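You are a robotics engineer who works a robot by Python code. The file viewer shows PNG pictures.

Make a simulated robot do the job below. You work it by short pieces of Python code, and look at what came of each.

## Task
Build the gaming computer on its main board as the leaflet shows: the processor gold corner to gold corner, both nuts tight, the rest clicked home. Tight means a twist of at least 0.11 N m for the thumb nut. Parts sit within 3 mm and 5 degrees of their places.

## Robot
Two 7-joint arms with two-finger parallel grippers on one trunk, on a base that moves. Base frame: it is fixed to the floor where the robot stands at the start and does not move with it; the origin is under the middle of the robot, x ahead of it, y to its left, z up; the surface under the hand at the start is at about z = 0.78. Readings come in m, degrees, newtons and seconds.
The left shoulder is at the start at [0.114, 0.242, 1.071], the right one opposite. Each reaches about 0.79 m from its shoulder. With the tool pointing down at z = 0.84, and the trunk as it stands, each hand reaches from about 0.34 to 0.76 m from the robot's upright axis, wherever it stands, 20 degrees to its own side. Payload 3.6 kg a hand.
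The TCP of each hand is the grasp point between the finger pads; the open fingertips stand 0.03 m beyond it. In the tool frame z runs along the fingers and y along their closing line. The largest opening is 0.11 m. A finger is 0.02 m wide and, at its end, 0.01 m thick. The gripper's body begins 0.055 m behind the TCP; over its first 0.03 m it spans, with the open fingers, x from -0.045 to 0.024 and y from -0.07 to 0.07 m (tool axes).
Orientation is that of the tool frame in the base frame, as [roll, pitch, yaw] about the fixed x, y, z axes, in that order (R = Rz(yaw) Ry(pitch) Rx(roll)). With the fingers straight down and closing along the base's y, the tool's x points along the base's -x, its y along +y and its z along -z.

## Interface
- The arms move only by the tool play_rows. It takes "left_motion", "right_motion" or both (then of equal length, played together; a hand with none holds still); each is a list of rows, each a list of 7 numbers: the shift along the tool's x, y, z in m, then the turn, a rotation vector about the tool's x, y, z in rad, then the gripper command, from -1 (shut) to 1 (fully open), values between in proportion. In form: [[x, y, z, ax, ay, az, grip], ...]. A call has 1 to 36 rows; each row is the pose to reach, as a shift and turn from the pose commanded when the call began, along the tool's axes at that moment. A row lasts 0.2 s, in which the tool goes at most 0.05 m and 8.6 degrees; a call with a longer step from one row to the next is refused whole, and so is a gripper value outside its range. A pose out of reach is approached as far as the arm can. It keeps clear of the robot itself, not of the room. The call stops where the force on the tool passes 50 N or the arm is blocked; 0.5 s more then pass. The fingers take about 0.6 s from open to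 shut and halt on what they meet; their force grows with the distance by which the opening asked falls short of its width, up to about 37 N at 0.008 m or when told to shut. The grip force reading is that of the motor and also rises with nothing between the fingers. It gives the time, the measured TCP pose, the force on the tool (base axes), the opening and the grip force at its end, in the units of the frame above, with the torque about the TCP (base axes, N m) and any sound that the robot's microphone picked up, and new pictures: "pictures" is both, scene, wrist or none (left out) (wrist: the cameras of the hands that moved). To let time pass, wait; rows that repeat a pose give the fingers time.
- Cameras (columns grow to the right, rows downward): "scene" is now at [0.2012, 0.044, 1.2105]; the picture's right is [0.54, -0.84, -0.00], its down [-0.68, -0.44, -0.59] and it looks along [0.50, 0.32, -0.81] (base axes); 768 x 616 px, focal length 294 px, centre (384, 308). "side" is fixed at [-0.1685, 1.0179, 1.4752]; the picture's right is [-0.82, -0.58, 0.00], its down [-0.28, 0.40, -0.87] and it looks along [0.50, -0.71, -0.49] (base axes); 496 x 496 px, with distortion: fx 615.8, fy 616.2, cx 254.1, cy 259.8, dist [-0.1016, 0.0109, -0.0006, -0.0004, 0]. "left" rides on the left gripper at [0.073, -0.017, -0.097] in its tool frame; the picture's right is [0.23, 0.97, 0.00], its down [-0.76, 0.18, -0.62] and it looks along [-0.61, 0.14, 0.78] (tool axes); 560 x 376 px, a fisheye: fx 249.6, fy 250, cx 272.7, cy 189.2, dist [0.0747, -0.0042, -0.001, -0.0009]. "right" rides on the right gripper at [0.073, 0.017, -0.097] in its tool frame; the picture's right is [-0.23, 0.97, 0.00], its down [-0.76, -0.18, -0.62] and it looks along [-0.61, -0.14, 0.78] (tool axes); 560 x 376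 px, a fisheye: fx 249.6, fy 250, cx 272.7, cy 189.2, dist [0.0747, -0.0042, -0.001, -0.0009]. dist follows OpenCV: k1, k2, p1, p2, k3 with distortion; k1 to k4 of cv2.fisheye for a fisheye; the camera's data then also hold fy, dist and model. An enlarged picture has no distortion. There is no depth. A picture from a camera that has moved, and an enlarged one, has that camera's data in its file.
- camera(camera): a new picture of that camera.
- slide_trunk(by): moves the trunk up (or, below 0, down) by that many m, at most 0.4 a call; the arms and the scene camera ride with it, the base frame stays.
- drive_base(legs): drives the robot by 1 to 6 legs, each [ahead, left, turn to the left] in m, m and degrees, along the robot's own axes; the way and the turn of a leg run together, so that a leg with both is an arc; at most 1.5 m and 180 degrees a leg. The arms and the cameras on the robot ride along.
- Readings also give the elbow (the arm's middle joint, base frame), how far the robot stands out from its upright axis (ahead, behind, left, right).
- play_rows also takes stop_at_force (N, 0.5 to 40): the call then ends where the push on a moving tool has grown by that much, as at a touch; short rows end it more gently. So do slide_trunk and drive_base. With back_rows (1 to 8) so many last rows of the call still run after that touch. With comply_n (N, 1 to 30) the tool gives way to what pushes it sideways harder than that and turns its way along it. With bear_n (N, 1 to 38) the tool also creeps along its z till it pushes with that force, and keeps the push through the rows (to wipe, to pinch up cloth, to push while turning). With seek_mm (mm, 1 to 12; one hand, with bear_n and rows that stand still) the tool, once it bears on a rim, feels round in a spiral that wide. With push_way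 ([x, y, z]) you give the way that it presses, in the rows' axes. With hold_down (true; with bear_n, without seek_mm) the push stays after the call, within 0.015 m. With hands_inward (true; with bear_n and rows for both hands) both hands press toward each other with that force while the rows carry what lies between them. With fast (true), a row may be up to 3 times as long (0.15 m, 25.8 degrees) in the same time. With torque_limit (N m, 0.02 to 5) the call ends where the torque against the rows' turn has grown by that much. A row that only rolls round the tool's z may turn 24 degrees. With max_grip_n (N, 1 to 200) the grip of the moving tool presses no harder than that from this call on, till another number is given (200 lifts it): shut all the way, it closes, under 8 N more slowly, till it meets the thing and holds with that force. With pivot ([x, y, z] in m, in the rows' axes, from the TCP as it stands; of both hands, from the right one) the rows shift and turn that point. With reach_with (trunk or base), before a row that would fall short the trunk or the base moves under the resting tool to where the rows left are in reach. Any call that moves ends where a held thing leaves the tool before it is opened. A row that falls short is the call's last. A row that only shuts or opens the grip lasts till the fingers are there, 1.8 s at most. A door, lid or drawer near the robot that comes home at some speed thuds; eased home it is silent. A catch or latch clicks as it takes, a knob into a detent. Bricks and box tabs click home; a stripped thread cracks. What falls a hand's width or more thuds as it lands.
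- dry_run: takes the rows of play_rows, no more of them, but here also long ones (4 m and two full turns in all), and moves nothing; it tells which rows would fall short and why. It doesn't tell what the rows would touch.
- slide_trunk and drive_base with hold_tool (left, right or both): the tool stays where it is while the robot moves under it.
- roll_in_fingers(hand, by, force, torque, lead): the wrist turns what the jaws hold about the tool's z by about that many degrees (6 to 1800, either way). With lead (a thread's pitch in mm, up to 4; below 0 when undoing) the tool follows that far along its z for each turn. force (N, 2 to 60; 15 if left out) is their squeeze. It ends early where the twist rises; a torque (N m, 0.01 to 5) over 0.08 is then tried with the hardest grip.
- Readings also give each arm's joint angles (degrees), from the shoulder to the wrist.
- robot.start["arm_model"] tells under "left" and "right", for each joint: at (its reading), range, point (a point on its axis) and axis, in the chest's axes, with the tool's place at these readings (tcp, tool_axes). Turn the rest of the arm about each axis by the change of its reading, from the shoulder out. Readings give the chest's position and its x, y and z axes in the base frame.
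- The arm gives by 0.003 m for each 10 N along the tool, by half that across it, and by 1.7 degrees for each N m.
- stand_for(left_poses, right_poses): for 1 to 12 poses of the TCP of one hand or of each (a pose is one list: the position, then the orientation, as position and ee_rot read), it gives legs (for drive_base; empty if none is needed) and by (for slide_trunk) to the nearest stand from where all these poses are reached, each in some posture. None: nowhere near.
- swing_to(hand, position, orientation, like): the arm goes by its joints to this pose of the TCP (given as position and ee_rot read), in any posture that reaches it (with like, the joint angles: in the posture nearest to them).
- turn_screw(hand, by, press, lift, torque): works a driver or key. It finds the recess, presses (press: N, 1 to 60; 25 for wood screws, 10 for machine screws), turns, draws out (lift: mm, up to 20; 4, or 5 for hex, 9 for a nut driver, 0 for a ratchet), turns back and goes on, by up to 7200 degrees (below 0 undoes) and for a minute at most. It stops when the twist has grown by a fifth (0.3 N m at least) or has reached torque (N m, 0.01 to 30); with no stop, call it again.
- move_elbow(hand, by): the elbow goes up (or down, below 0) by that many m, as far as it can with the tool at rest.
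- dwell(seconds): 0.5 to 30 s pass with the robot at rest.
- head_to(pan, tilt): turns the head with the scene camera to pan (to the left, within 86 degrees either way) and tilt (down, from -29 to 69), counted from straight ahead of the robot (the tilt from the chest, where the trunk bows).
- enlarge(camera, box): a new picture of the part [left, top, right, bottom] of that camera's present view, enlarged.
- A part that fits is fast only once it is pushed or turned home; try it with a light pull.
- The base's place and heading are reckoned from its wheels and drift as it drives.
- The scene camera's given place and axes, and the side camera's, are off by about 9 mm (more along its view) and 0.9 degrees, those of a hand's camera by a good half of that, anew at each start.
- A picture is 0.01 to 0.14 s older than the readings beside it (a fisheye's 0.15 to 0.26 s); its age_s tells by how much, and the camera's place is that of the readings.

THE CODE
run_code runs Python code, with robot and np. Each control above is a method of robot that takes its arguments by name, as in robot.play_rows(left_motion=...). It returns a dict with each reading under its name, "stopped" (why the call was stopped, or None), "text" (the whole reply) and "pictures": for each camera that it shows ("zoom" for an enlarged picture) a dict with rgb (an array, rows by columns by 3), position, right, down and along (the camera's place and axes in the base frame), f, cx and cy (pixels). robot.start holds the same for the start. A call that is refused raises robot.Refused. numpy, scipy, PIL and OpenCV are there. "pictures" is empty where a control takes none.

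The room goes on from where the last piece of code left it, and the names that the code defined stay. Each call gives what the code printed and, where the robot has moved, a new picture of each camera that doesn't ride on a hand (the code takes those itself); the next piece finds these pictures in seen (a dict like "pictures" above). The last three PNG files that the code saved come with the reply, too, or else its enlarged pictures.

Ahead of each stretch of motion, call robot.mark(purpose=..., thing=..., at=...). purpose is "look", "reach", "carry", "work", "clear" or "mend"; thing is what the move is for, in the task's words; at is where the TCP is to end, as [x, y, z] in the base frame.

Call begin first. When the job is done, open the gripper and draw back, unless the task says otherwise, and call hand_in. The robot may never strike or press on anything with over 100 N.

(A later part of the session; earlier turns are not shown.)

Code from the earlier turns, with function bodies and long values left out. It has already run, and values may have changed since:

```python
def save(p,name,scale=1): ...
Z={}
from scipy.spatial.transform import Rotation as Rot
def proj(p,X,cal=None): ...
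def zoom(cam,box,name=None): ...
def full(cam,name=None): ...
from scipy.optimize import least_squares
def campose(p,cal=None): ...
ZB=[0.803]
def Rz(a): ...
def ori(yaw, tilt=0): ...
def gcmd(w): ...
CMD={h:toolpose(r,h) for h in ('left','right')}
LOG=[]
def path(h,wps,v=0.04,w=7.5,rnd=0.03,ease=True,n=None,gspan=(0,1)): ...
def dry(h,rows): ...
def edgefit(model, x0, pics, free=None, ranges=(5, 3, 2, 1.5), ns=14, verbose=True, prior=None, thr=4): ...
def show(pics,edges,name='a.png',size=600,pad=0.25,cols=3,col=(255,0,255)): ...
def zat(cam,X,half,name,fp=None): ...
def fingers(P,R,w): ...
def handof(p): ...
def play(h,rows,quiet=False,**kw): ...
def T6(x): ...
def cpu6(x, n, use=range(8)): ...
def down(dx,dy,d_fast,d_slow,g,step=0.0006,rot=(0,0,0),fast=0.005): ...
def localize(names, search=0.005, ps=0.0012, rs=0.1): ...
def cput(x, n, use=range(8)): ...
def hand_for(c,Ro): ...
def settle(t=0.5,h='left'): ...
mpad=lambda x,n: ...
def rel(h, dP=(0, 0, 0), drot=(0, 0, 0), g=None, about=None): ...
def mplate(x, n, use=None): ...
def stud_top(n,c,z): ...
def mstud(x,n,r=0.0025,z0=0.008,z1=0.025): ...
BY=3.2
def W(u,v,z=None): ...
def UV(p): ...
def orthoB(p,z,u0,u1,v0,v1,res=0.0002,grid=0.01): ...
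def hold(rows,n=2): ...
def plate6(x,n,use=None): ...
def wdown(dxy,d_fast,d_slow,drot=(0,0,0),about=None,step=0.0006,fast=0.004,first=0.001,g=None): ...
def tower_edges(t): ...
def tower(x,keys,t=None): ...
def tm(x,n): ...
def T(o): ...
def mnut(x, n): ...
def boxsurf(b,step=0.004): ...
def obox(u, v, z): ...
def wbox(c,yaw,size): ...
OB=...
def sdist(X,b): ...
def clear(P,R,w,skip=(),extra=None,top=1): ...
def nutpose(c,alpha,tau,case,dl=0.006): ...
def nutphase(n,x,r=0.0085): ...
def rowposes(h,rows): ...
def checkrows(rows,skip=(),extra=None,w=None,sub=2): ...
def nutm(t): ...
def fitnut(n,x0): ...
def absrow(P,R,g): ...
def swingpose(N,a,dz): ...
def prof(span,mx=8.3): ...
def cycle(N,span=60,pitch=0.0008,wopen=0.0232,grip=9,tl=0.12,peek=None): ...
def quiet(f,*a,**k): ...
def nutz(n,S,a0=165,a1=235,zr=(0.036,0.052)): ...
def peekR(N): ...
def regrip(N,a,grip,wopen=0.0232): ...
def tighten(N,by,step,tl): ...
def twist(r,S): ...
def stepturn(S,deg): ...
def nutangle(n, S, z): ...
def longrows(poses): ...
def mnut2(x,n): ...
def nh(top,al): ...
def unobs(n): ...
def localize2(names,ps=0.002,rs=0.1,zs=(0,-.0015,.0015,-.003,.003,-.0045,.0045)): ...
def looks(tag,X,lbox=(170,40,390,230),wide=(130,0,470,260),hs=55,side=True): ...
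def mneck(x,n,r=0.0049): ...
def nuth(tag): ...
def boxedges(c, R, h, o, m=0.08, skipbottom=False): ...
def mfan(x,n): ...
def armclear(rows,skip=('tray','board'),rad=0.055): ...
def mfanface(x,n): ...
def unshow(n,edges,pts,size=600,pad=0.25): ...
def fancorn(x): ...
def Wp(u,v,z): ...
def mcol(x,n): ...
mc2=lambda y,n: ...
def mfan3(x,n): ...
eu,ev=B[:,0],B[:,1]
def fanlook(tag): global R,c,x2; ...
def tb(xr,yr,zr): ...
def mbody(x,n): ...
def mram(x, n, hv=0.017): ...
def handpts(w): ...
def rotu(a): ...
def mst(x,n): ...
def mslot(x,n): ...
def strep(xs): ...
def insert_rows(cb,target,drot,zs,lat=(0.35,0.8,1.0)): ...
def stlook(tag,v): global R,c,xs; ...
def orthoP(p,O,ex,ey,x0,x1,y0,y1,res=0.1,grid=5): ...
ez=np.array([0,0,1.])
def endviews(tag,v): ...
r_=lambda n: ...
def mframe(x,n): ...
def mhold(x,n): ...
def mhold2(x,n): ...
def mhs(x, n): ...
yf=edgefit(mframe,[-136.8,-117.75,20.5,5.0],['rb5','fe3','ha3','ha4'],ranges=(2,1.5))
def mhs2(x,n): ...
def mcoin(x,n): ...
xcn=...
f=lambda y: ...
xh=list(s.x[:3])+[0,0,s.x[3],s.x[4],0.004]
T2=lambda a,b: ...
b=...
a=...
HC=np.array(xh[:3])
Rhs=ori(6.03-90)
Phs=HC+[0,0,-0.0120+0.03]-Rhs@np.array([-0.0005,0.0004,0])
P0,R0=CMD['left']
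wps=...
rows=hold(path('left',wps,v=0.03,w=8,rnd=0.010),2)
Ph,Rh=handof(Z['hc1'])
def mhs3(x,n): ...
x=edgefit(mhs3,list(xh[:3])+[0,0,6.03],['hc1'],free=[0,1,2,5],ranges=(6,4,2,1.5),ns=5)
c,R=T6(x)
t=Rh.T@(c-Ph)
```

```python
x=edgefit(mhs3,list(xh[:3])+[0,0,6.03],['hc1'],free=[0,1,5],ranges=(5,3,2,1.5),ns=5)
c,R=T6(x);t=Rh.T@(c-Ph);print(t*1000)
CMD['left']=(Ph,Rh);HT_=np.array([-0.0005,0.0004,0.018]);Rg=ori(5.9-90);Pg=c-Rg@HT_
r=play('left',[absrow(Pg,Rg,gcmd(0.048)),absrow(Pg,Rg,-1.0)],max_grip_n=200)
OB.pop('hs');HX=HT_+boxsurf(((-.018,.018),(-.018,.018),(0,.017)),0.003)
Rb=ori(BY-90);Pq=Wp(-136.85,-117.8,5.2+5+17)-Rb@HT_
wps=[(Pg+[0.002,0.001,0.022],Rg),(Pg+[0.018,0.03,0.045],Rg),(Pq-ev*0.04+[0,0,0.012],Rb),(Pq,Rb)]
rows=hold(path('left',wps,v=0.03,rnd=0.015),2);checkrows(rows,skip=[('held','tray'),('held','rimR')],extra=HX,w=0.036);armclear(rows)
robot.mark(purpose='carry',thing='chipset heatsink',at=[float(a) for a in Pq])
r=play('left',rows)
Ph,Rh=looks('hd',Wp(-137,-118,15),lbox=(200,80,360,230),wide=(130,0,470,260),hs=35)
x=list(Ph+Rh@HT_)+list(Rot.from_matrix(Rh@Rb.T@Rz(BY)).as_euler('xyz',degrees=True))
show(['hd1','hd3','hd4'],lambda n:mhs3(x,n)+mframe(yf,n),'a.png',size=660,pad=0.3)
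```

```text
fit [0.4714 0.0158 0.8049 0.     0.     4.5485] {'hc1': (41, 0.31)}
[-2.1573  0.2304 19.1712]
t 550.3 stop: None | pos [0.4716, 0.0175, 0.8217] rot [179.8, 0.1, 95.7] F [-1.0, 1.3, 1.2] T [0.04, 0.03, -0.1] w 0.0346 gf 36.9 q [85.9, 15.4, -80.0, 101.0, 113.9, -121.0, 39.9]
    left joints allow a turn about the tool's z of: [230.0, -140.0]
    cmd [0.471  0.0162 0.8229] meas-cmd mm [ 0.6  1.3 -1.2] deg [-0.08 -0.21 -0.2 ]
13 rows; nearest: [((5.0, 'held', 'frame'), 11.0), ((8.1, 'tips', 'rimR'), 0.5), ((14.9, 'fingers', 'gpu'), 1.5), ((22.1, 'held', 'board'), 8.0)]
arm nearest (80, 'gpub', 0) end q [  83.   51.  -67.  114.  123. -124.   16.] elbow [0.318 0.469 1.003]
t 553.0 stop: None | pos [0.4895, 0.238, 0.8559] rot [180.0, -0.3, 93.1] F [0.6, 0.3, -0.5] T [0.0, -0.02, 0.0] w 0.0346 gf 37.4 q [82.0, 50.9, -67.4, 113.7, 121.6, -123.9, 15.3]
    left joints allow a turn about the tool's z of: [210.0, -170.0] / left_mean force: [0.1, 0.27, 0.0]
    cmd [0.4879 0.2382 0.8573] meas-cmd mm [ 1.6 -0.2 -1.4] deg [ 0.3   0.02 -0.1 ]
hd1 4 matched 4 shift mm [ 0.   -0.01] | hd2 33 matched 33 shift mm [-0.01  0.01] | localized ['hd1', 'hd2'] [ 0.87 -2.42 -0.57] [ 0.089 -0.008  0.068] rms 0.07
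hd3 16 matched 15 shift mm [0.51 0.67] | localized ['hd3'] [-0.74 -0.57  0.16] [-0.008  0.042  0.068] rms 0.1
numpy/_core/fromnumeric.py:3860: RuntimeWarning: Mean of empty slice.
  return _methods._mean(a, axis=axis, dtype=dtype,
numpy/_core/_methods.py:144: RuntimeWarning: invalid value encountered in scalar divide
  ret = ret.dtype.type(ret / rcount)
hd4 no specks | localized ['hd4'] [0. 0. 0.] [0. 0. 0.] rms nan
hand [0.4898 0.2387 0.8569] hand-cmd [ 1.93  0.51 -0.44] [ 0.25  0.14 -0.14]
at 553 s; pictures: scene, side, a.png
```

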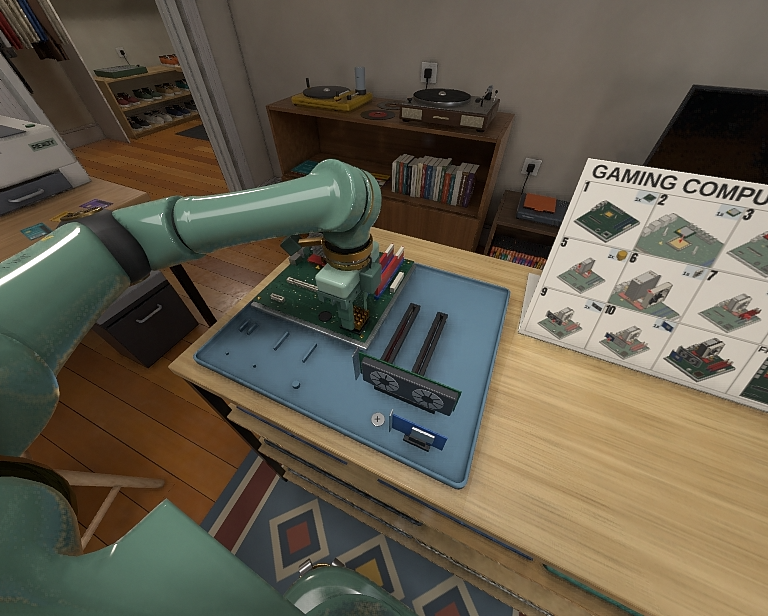

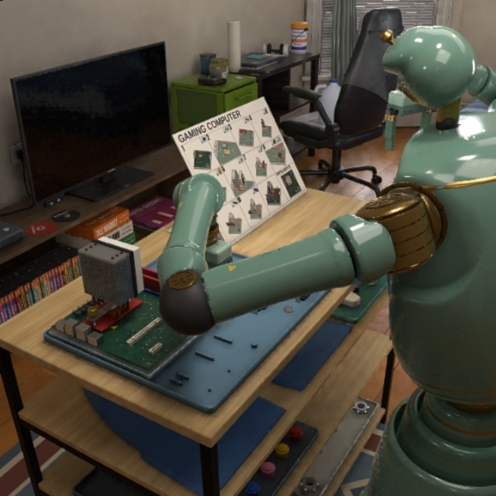

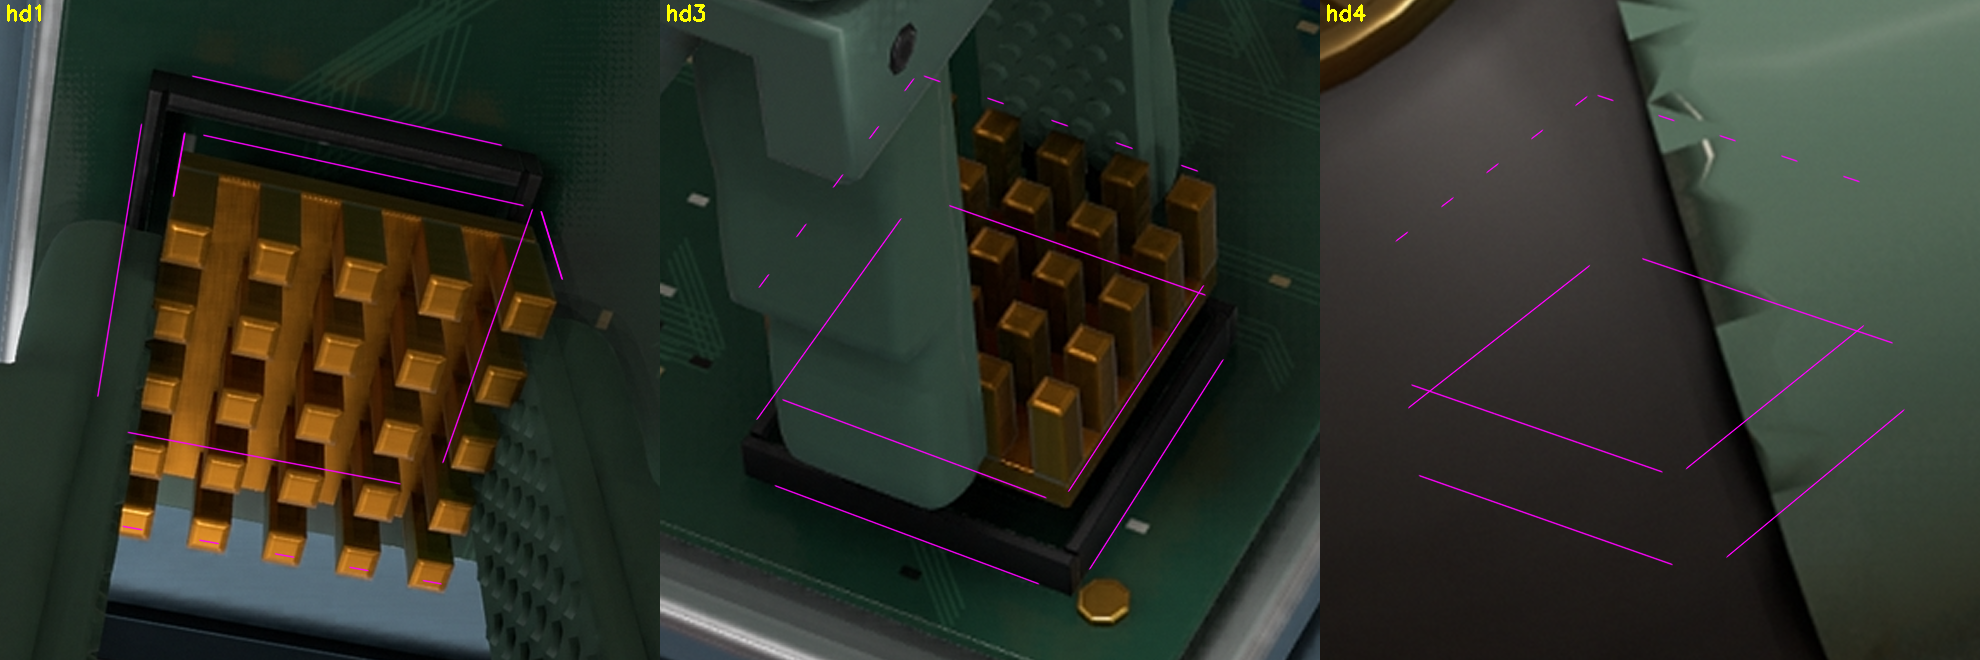

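```python
E1=mhs3(x,'hd1')+mframe(yf,'hd1');E3=mhs3(x,'hd3')+mframe(yf,'hd3')
p1=unshow('hd1',E1,[(187,243),(272,262),(361,279),(444,297),(531,314),(135,522),(208,534),(283,547),(356,562),(430,575)],660,0.3)
p3=unshow('hd3',E3,np.array([(1053,394),(1089,342),(1123,291),(1157,240),(1191,189),(1125,170),(1060,148),(996,122)])-[660,0],660,0.3)
ij1=[(i,2) for i in range(-2,3)]+[(i,-2) for i in range(-2,3)];ij3=[(i,-2) for i in range(-2,3)]+[(2,-1),(2,0),(2,1)]
def pins(y,ij):
    c,R=T6(y);return c+np.array([(i*.008,j*.008,0) for i,j in ij])@R.T
x00=np.array(x)
f=lambda y:np.r_[(proj(Z['hd1'],pins(y,ij1))-p1).ravel(),(proj(Z['hd3'],pins(y,ij3))-p3).ravel(),(y[3:5]-x00[3:5])/0.2]
s=least_squares(f,x,x_scale=[1e-3]*3+[1]*3);print(np.round(s.fun,1));xq=s.x
def mpins(y,n):
    c,R=T6(y);E=[];w=0.00185
    ij=[(i,j) for i in range(-1,2) for j in range(-2,3)]+[(-2,2),(2,2),(-2,-2),(2,-2)] if Z[n]['cam']=='left' else [(i,j) for i in range(-2,3) for j in(-2,-1)]+[(2,0),(2,1),(1,0)]
    for i,j in ij:
        q=[c+R@np.array([i*.008+a*w,j*.008+b*w,-0.0002]) for a,b in((1,-1),(1,1),(-1,1),(-1,-1))]
        E+=[(q[k]*.75+q[(k+1)%4]*.25,q[k]*.25+q[(k+1)%4]*.75) for k in range(4)]
    return E
xq2=edgefit(mpins,xq,['hd1','hd3'],ranges=(2,1.5),ns=2,prior={3:0.1,4:0.1})
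def rep(y):
    c,R=T6(y);print('uvz',np.round(np.r_[UV(c),c[2]-ZB[0]]*1000,2),'rot',np.round(np.degrees(Rot.from_matrix(Rz(BY).T@R).as_rotvec()),2),'in tool',np.round(Rh.T@(c-Ph)*1000,2))
rep(xq);rep(xq2)
show(['hd1','hd3'],lambda n:mpins(xq2,n)+mhs3(xq2,n),'a.png',size=900,pad=0.2)
```

```text
[-1.  -0.9  0.7 -1.2 -0.8 -0.5  0.4 -0.6 -1.7 -0.3 -2.6 -1.4 -0.6 -0.3 -0.4  0.1  0.3 -0.8 -0.2 -0.7  1.  -0.5  0.7 -0.7  1.1 -0.9  1.1 -0.5  0.7  0.4  1.1
 -1.8  1.3 -2.3  1.2 -0.4  0.6  0.7]
fit [0.4901 0.2367 0.8381 0.3684 0.2802 3.0208] {'hd1': (65, 0.13), 'hd3': (53, 0.15)}
uvz [-135.19 -118.74   26.07] rot [ 0.38  0.26 -0.27] in tool [-1.92  0.15 18.69]
uvz [-135.11 -118.89   25.96] rot [ 0.37  0.28 -0.18] in tool [-2.07  0.23 18.79]
at 553 s; pictures: a.png
```

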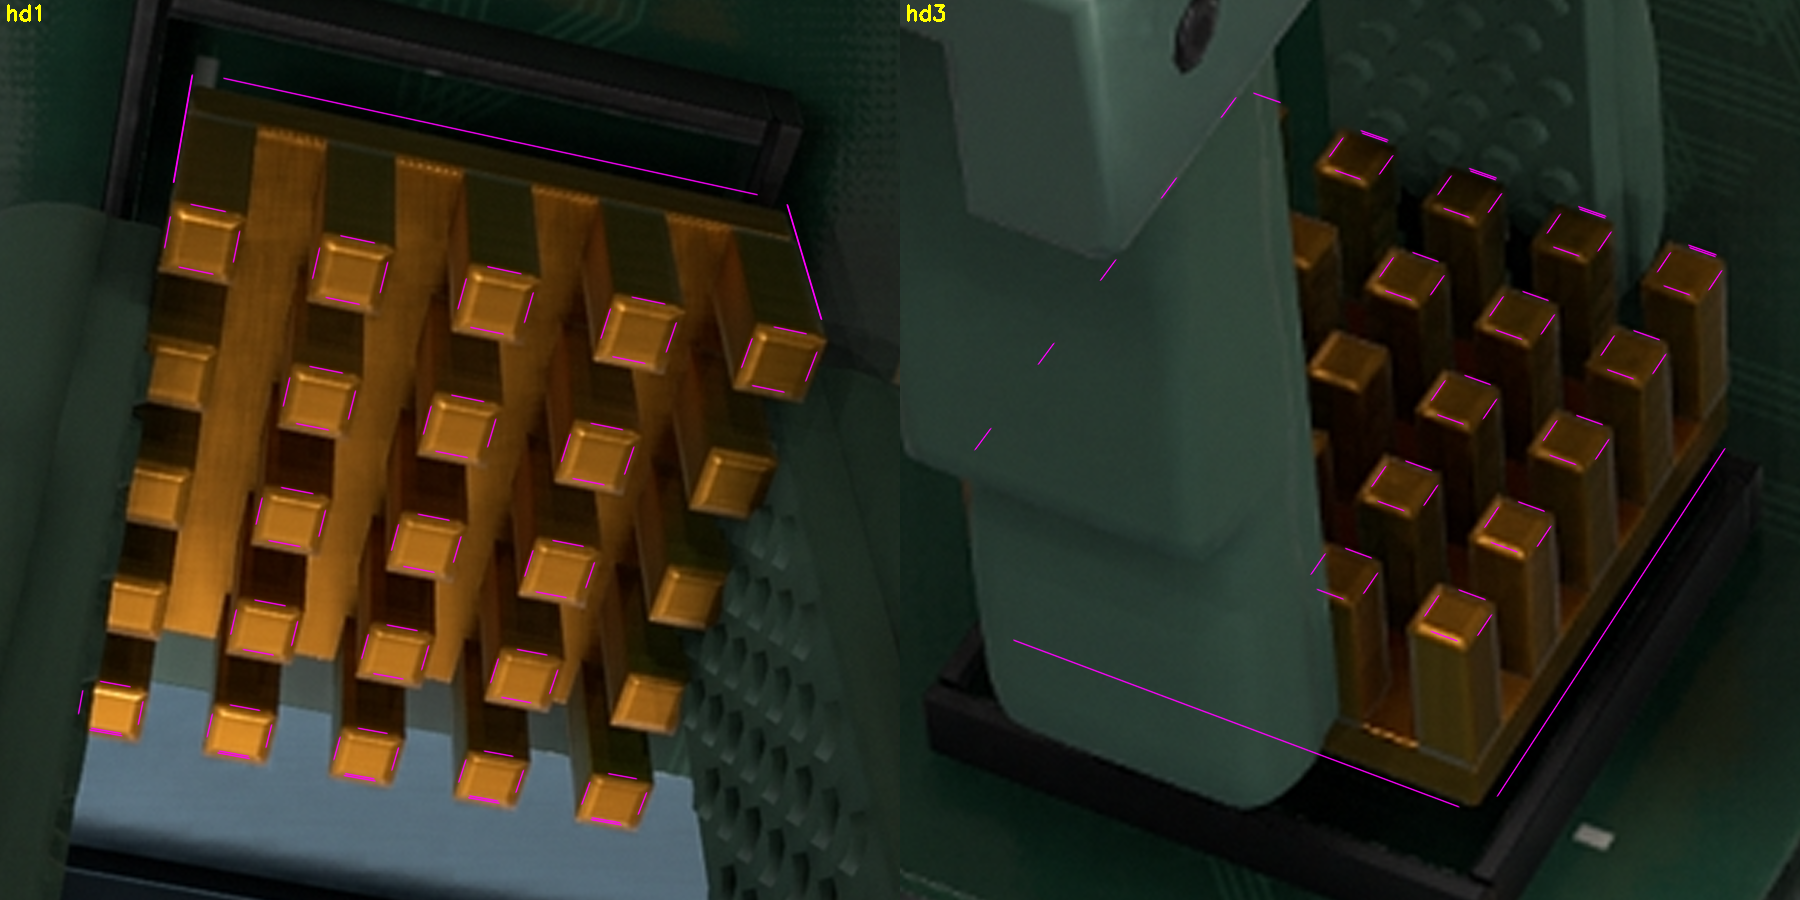

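```python
c,R=T6(xq2);CMD['left']=(Ph,Rh);HSm=(Rh.T@(c-Ph),Rh.T@R);cb=c+R@[0,0,-0.0155]
d=Wp(-136.85,-117.8,0)-cb;d[2]=0;print(d*1000)
rows=hold([rel('left',d*k+[0,0,-z/1000],(-0.3*eu-0.25*ev+0.2*ez)*k,about=cb) for k,z in ((0.5,0.7),(1,2),(1,3.4),(1,4.8),(1,6.2),(1,7.6),(1,9),(1,10.4),(1,11.8))],2)
robot.mark(purpose='work',thing='chipset heatsink',at=[float(a) for a in Ph+d-[0,0,0.0083]])
r=play('left',rows)
def hslook(tag):
    global xq2
    Ph,Rh=looks(tag,Wp(-137,-118,15),lbox=(200,80,360,230),wide=(130,0,470,260),hs=35,side=False)
    x=list(Ph+Rh@HSm[0])+list(Rot.from_matrix(Rh@HSm[1]).as_euler('xyz',degrees=True))
    xq2=edgefit(mpins,x,[tag+'1',tag+'3'],ranges=(3,2,1.5),ns=2,prior={3:0.1,4:0.1})
    c,R=T6(xq2);print('uvz',np.round(np.r_[UV(c),c[2]-ZB[0]]*1000,2),'rot',np.round(np.degrees(Rot.from_matrix(Rz(BY).T@R).as_rotvec()),2),'in tool',np.round(Rh.T@(c-Ph)*1000,2))
    show([tag+'1',tag+'3'],lambda n:mpins(xq2,n)+mframe(yf,n),'a.png',size=800,pad=0.2);return Ph,Rh
Ph,Rh=hslook('he')
```

```text
[-1.7218  0.8954  0.    ]
t 555.3 stop: None | pos [0.4876, 0.2389, 0.85] rot [179.7, 0.2, 93.0] F [-0.5, -0.4, 10.9] T [0.04, 0.05, 0.02] w 0.0346 gf 37.2 q [80.3, 51.4, -66.8, 114.1, 119.7, -122.5, 14.0]
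    left joints allow a turn about the tool's z of: [210.0, -170.0] / heard: snap / left_mean force: [-0.37, -1.14, 10.49]
    cmd [0.488  0.2398 0.8451] meas-cmd mm [-0.4 -0.9  4.9] deg [-0.14 -0.18 -0.26]
he1 4 matched 4 shift mm [ 0.   -0.01] | he2 32 matched 32 shift mm [-0.02  0.01] | localized ['he1', 'he2'] [ 2.18 -1.17 -1.18] [ 0.139 -0.08  -0.037] rms 0.06
he3 15 matched 13 shift mm [0.54 0.6 ] | localized ['he3'] [-0.68 -0.57  0.21] [-0.007  0.044  0.065] rms 0.07
hand [0.4877 0.2401 0.85  ] hand-cmd [-0.21  0.28  4.96] [-0.09 -0.09 -0.23]
fit [ 0.4881  0.2377  0.8316  0.4676 -0.0338  3.0619] {'he1': (109, 0.22), 'he3': (80, 0.67)}
uvz [-137.1  -117.82   19.52] rot [ 0.47 -0.03 -0.14] in tool [-2.33  0.15 18.41]
at 555 s; pictures: scene, side, a.png
```

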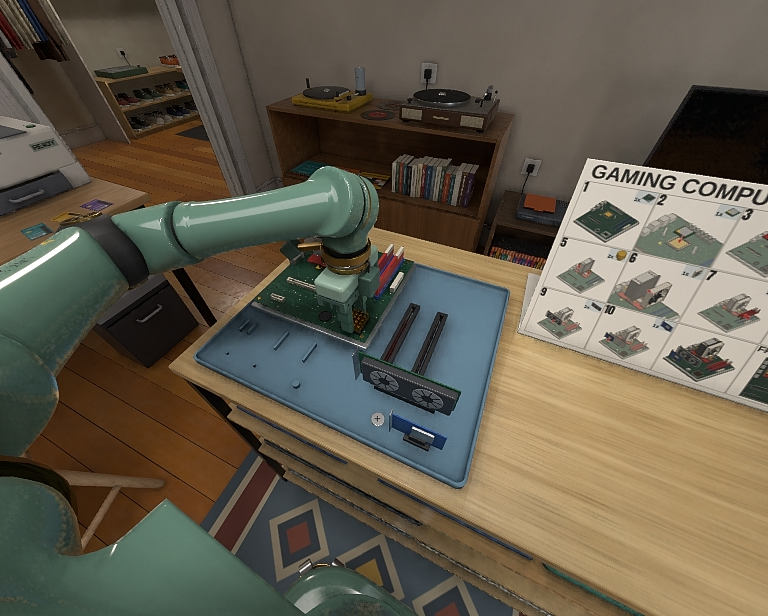

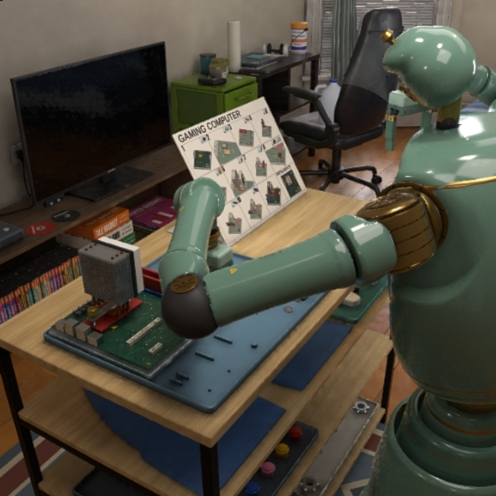

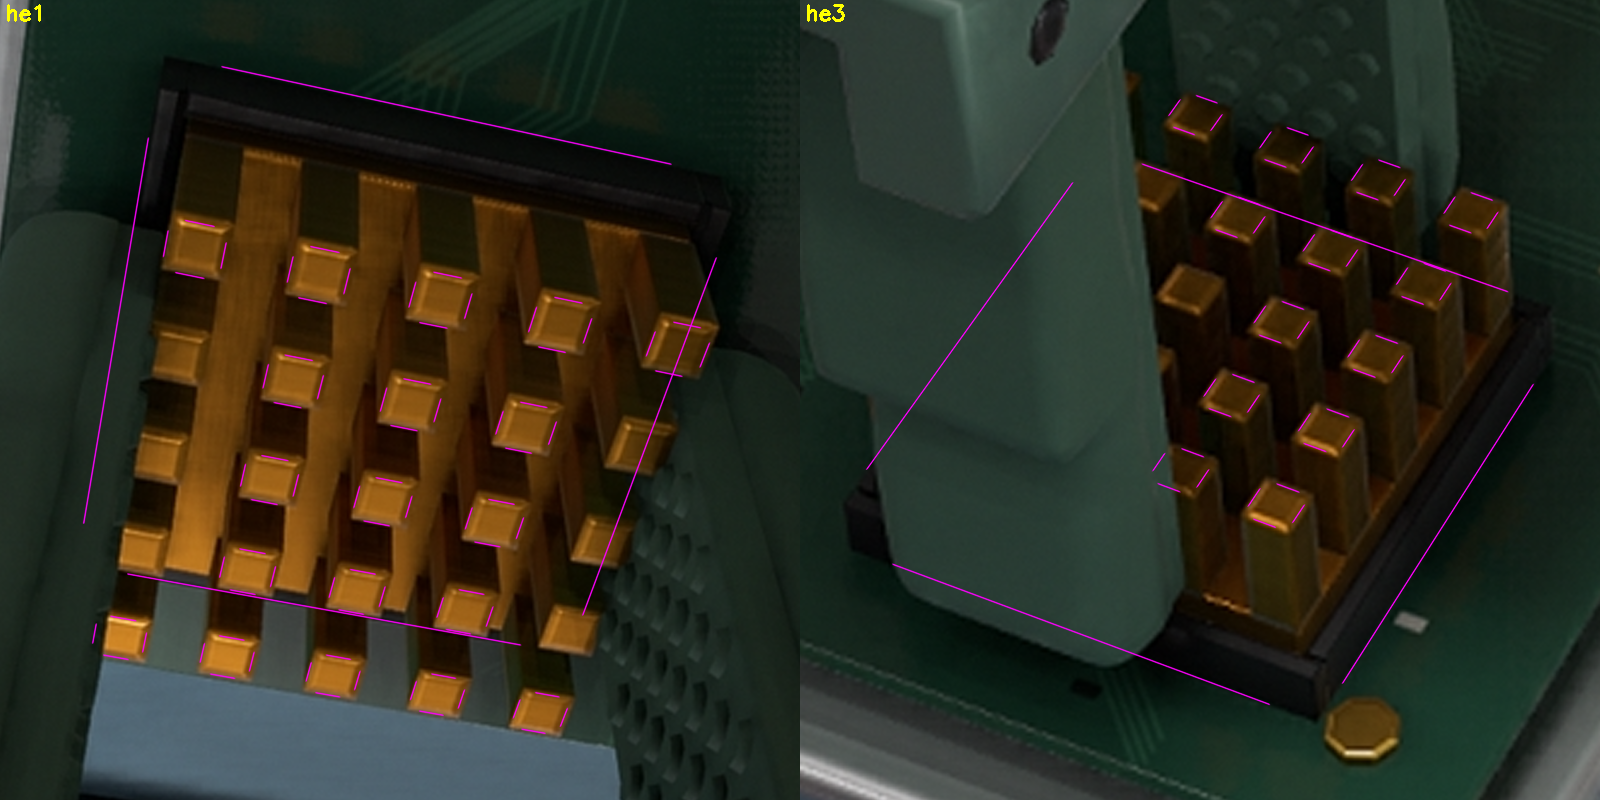

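```python
robot.mark(purpose='work',thing='chipset heatsink',at=[float(a) for a in Ph+[0,0,0.001]])
r=play('left',hold([rel('left',np.array([0,0,0.0058])*k) for k in (0.4,0.8,1.0)],2))
for i,l in enumerate(LOG[:16]):
    r_=l[3];print(i,r_['time_s'],len(l[1]),l[2],(r_['stopped'] or '')[:60],np.round(l[4][0],4),r_['left_gripper_width'],r_['left_grip_force'],r_['left_contact_force'],[round(x[6],2) for x in l[1]][-3:])
a=zat('scene',CMD['left'][0]+[-0.02,0,-0.025],14,'tip3');save(a,'a.png')
b=zoom('left',[215,110,265,160],'tip1');save(b,'b.png')
```

```text
t 556.4 stop: None | pos [0.4876, 0.2389, 0.85] rot [179.7, 0.2, 93.0] F [0.2, -2.5, -2.3] T [0.05, -0.07, 0.01] w 0.0346 gf 37.1 q [80.5, 51.5, -66.9, 114.3, 119.8, -122.5, 14.2]
    left joints allow a turn about the tool's z of: [210.0, -170.0] / left_mean force: [0.67, -2.95, -1.89]
    cmd [0.488  0.2398 0.8509] meas-cmd mm [-0.4 -0.9 -0.9] deg [-0.14 -0.18 -0.26]
Traceback (most recent call last):
  File "code166", line 4, in <module>
    r_=l[3];print(i,r_['time_s'],len(l[1]),l[2],(r_['stopped'] or '')[:60],np.round(l[4][0],4),r_['left_gripper_width'],r_['left_grip_force'],r_['left_contact_force'],[round(x[6],2) for x in l[1]][-3:])
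                                                                                    ~^^^
IndexError: tuple index out of range
at 556 s; pictures: scene, side
```

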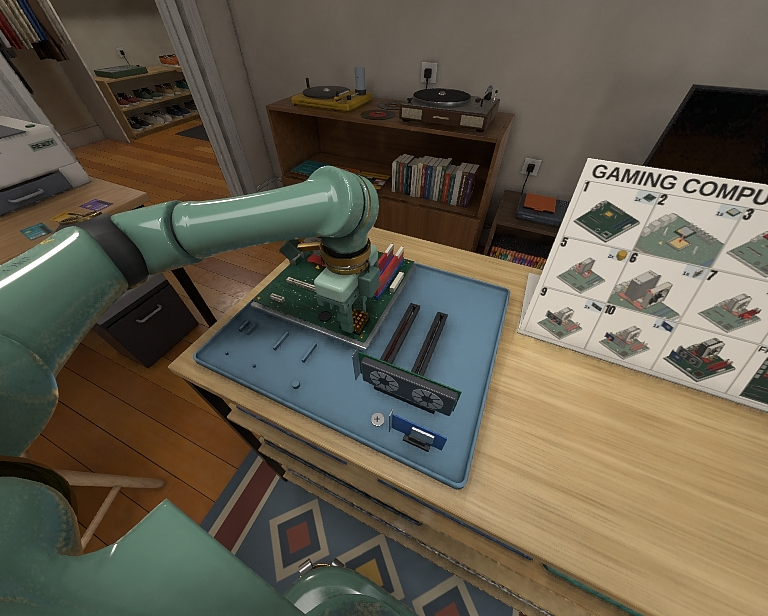

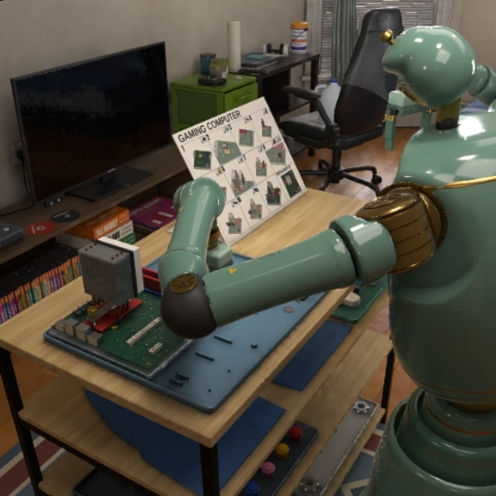

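```python
for i,l in enumerate(LOG[:18]):
    r_=l[3];print(i,r_['time_s'],len(l[1]),l[2],(r_['stopped'] or '')[:70],r_['left_position'],r_['left_gripper_width'],r_['left_grip_force'],r_['left_contact_force'],[round(x[6],2) for x in l[1]][-3:])
Ph,Rh=handof(Z['he1'])
a=orthoP(Z['rb1'],handof(Z['rb1'])[0]+handof(Z['rb1'])[1]@np.array([0.009,0,0]),handof(Z['rb1'])[1][:,1],-handof(Z['rb1'])[1][:,2],-28,28,-36,-10,res=0.05,grid=2)
P_,R_=handof(Z['as1']);b=orthoP(Z['as1'],P_+R_@np.array([0.009,0,0]),R_[:,1],-R_[:,2],-28,28,-36,-10,res=0.05,grid=2)
save(np.vstack([a,b]),'a.png')
P_,R_=handof(Z['fh1']);zz=orthoP(Z['fh3'],P_+R_@np.array([0,0.052,0]),R_[:,0],-R_[:,2],-20,20,-36,0,res=0.05,grid=2);save(zz,'b.png')
```

```text
0 4.7 10 {}  [0.4276, 0.3465, 1.078] 0.1099 0.1 [-0.4, 0.0, 0.4] [1.0, 1.0, 1.0]
1 12.7 7 {}  [0.5234, 0.0395, 0.838] 0.0356 0.0 [-0.1, 0.0, -0.8] [-0.35, -0.35, -0.35]
2 14.7 14 {'stop_at_force': 2.5} stopped in row 7 (left hand): the force on the tool changed by as much [0.5263, 0.0397, 0.8233] 0.0325 0.0 [-0.3, 0.3, 0.2] [-0.41, -0.41, -0.41]
3 15.4 1 {'max_grip_n': 15}  [0.5264, 0.0398, 0.8234] 0.0291 13.8 [0.2, 0.0, 0.8] [-1]
4 18.3 16 {} stopped in row 13 (left hand): the held thing left the tool; the comma [0.589, 0.2875, 0.9164] 0.0138 0.1 [-0.1, 0.0, 0.5] [-1.0, -1.0, -1.0]
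5 22.6 16 {}  [0.5796, 0.2873, 0.8589] 0.0432 0.1 [-1.1, 0.1, 0.3] [-0.22, -0.22, -0.22]
6 24.9 11 {'stop_at_force': 2.5}  [0.5789, 0.2822, 0.8441] 0.0432 0.1 [0.2, 0.0, 0.9] [-0.22, -0.22, -0.22]
7 25.9 1 {'max_grip_n': 10}  [0.579, 0.2825, 0.844] 0.037 9.7 [-0.1, 0.6, 2.0] [-1]
8 28.4 11 {}  [0.6175, 0.3648, 0.8517] 0.037 9.8 [-0.1, -0.1, 0.0] [-1.0, -1.0, -1.0]
9 31.1 8 {}  [0.6181, 0.3637, 0.8476] 0.044 7.8 [-2.3, -0.2, -0.7] [-0.25, -0.24, -0.24]
10 32.8 6 {}  [0.6191, 0.3624, 0.8543] 0.0318 0.1 [0.6, -0.8, 0.1] [-0.64, -0.89, -0.89]
11 35.1 10 {'stop_at_force': 10}  [0.6185, 0.3639, 0.8505] 0.006 0.9 [-2.2, 1.1, 9.7] [-0.89, -0.89, -0.89]
12 37.9 12 {'max_grip_n': 20}  [0.4069, 0.3131, 0.8394] 0.0571 0.0 [-0.4, 0.1, 0.4] [0.04, 0.04, 0.04]
13 39.5 4 {'max_grip_n': 20}  [0.4071, 0.3126, 0.8209] 0.0511 17.5 [0.5, -0.8, 2.0] [0.04, 0.04, -1.0]
14 42.4 13 {}  [0.6186, 0.3634, 0.8688] 0.0511 17.9 [0.0, -0.9, 0.2] [-1.0, -1.0, -1.0]
15 45.5 13 {'stop_at_force': 3}  [0.6167, 0.3624, 0.843] 0.0511 17.3 [1.1, 0.3, 1.4] [-1.0, -1.0, -1.0]
16 46.8 2 {'max_grip_n': 200}  [0.6184, 0.3628, 0.8426] 0.0602 0.1 [-0.1, 1.0, 0.4] [0.09, 0.09]
17 50.8 19 {}  [0.6577, 0.1364, 0.899] 0.1097 0.1 [0.8, 0.9, -0.2] [1.0, 1.0, 1.0]
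at 556 s; pictures: a.png, b.png
```

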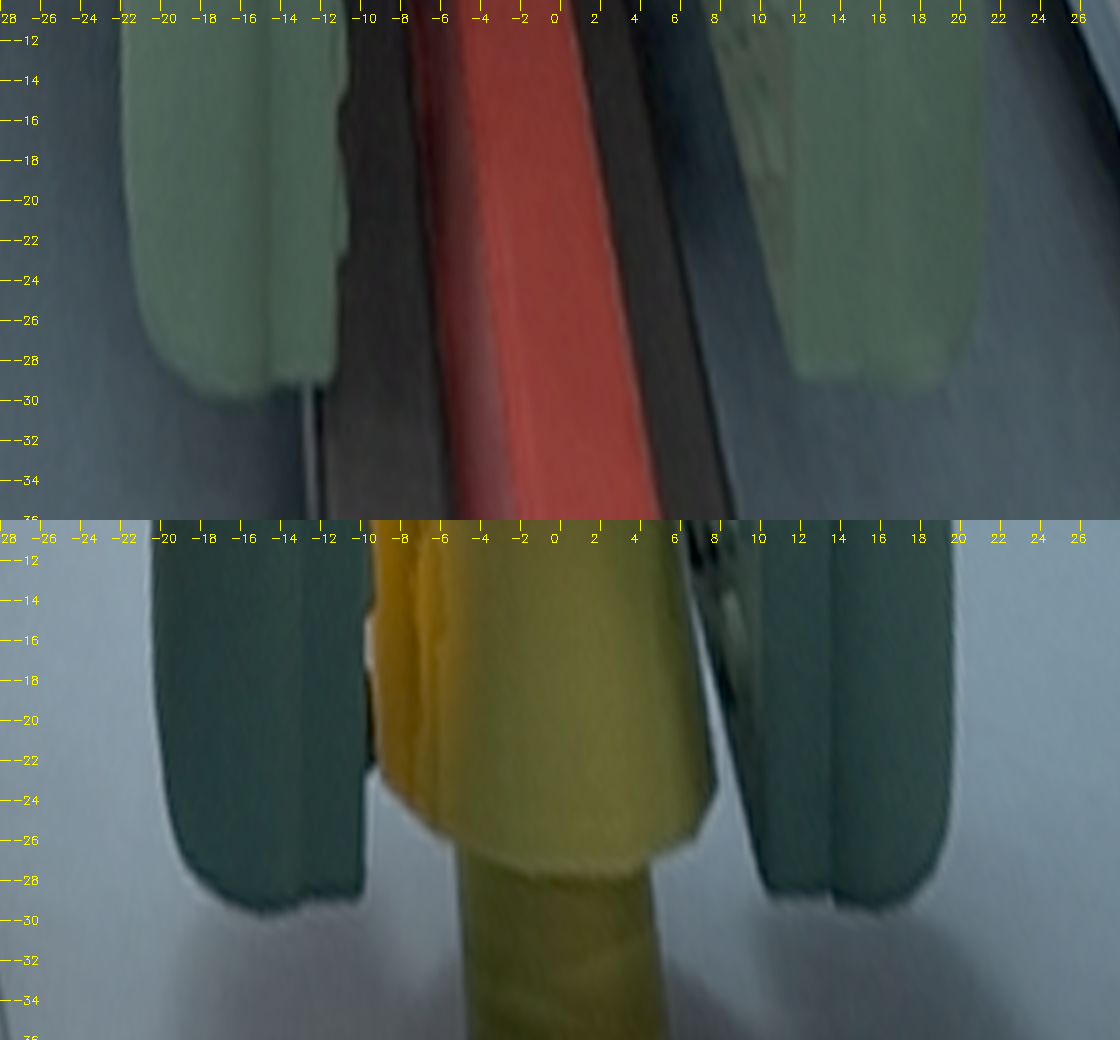

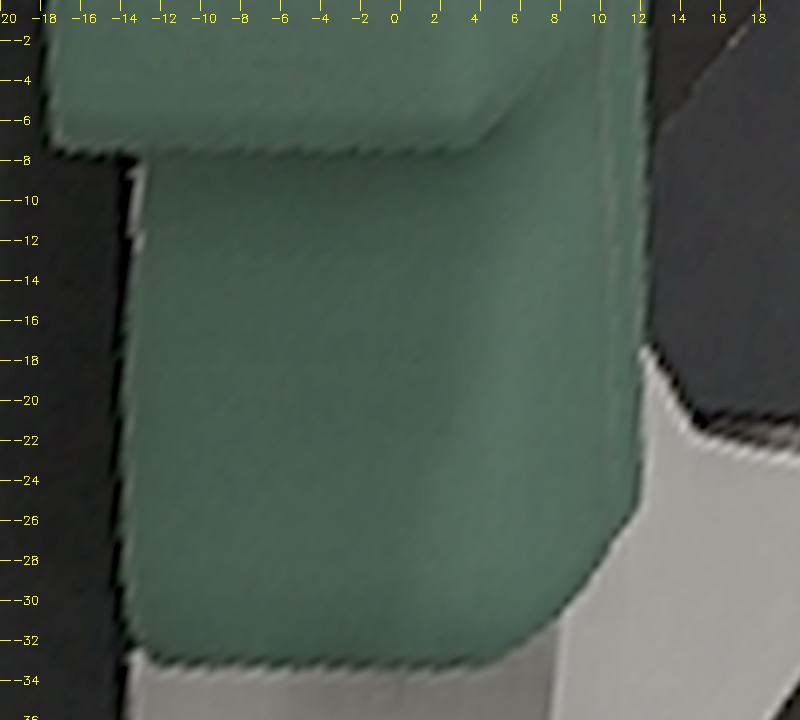

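```python
OB['hs']=obox((-155,-118.7),(-136,-99.7),(2,19.6));OB['coin']=wbox(np.r_[xcn[:2],0.7896],BY,(0.02,0.02,0.0032))
robot.mark(purpose='clear',thing='chipset heatsink',at=[float(a) for a in Ph+[0,0,0.03]])
r=play('left',[rel('left',(0,-0.0006,0),g=gcmd(0.045))],quiet=True)
Ph,Rh=hslook('hf');CMD['left']=(Ph,Rh);P0,R0=CMD['left']
CC=np.array(xcn[:3]);Pcn=np.r_[CC[:2],0.788+0.0298+0.004]-Rb@np.array([-0.0005,0.0004,0])
wps=[(P0+[0,0,0.025],R0),(Wp(-175,-135,0)*[1,1,0]+[0,0,0.912],Rb,gcmd(0.036)),(np.r_[Pcn[:2],0.912]+ev*0.008,Rb,gcmd(0.03)),(Pcn+[0,0,0.05],Rb),(Pcn,Rb)]
rows=hold(path('left',wps,v=0.032,rnd=0.02),2);checkrows(rows);armclear(rows);dry('left',rows)
```

```text
hf1 6 matched 5 shift mm [-0.01 -0.07] | hf2 34 matched 34 shift mm [-0.01  0.01] | localized ['hf1', 'hf2'] [ 1.87 -1.78 -0.49] [ 0.092 -0.088  0.098] rms 0.19
hf3 15 matched 13 shift mm [0.63 0.67] | localized ['hf3'] [-0.63 -0.66  0.17] [-0.007  0.038  0.062] rms 0.08
hand [0.4881 0.2405 0.8506] hand-cmd [ 0.11  1.28 -0.31] [-0.07 -0.04 -0.21]
fit [ 0.4881  0.2381  0.8318 -0.6543  0.0043  3.0318] {'hf1': (100, 0.39), 'hf3': (63, 0.19)}
uvz [-137.09 -117.47   19.65] rot [-0.65  0.01 -0.17] in tool [-2.37 -0.16 18.8 ]
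14 rows; nearest: [((3.8, 'tips', 'tray'), 12.0), ((4.3, 'tips', 'hs'), 0.5), ((6.1, 'tips', 'rimF'), 11.5), ((11.3, 'fingers', 'wifib'), 10.0)]
arm nearest (89, 'gpub', 11) end q [  83.   39.  -82.  135.  115. -121.   49.] elbow [0.356 0.412 0.98 ]
every row is in reach
at 557 s; pictures: scene, side, a.png
```

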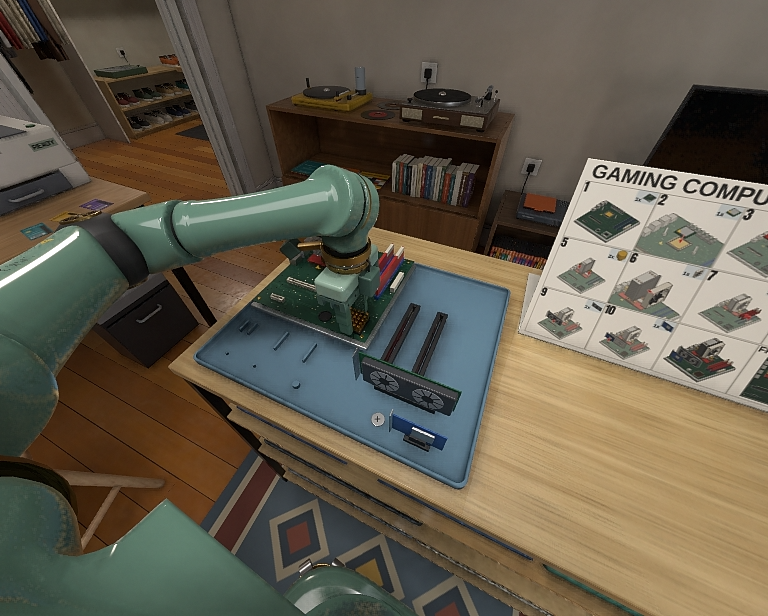

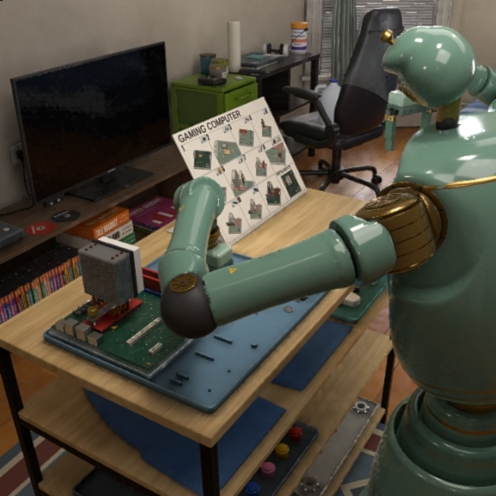

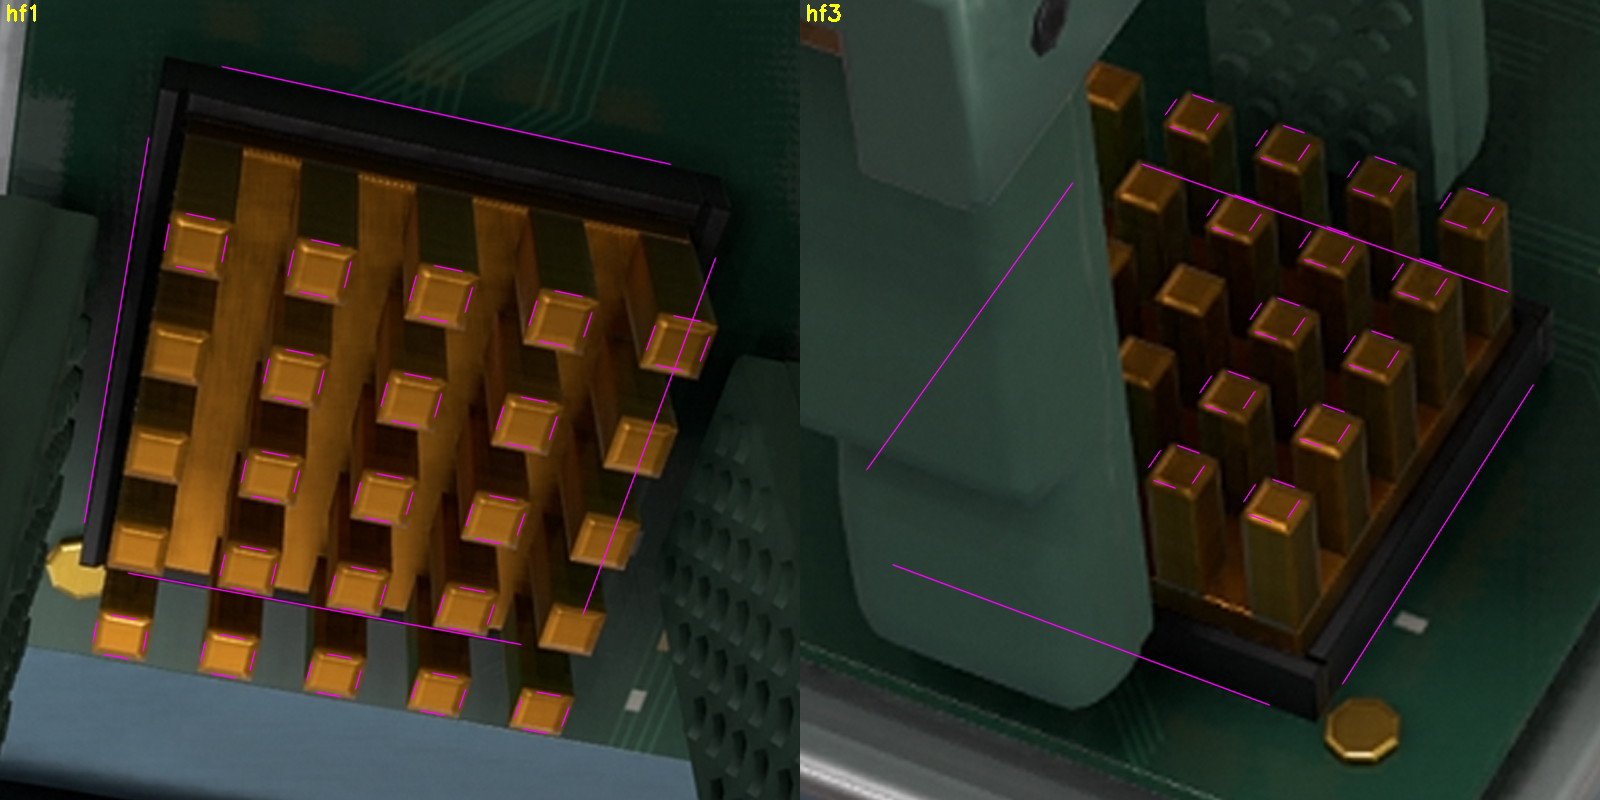

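```python
wps=[(P0+[0,0,0.028],R0),(Wp(-172,-135,0)*[1,1,0]+[0,0,0.915],Rb,gcmd(0.036)),(np.r_[Pcn[:2],0.915]+ev*0.006,Rb,gcmd(0.03)),(Pcn+[0,0,0.05],Rb),(Pcn,Rb)]
rows=hold(path('left',wps,v=0.028,rnd=0.018),2);checkrows(rows,skip=('tray','hs','rimF','coin'))
robot.mark(purpose='reach',thing='coin cell',at=[float(a) for a in Pcn-[0,0,0.004]])
r=play('left',rows)
zoom('left',[225,100,335,200],'ca1');Ph,Rh=handof(Z['ca1']);print((Ph-CMD['left'][0])*1000)
zat('scene',CC+[0,0,0.01],35,'ca3');zat('side',CC+[0,0,0.01],20,'ca4')
x=list(CC)+[0,0,0,0.00995,0.003]
show(['ca1','ca3','ca4'],lambda n:mcoin(x,n)+fingers(Ph,Rh,0.03),'a.png',size=660,pad=0.2);save(full('left','ca0'),'b.png',2)
```

```text
15 rows; nearest: [((7.6, 'tips', 'frame'), 0.5), ((11.3, 'fingers', 'wifib'), 11.0), ((13.8, 'tips', 'wifib'), 10.0), ((19.2, 'tips', 'gpub'), 5.5)]
t 560.3 stop: None | pos [0.3604, 0.1214, 0.8201] rot [179.6, -0.1, 93.5] F [0.3, -0.3, 0.3] T [0.01, 0.02, 0.03] w 0.0297 gf 0.1 q [82.7, 37.8, -83.0, 135.3, 113.5, -120.5, 50.0]
    left joints allow a turn about the tool's z of: [240.0, -130.0] / left_mean force: [0.05, -0.3, -0.58]
    cmd [0.3622 0.1246 0.8218] meas-cmd mm [-1.8 -3.2 -1.7] deg [ 0.12 -0.39  0.3 ]
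[-1.4643 -3.2342 -1.4654]
at 560 s; pictures: scene, side, a.png, b.png
```

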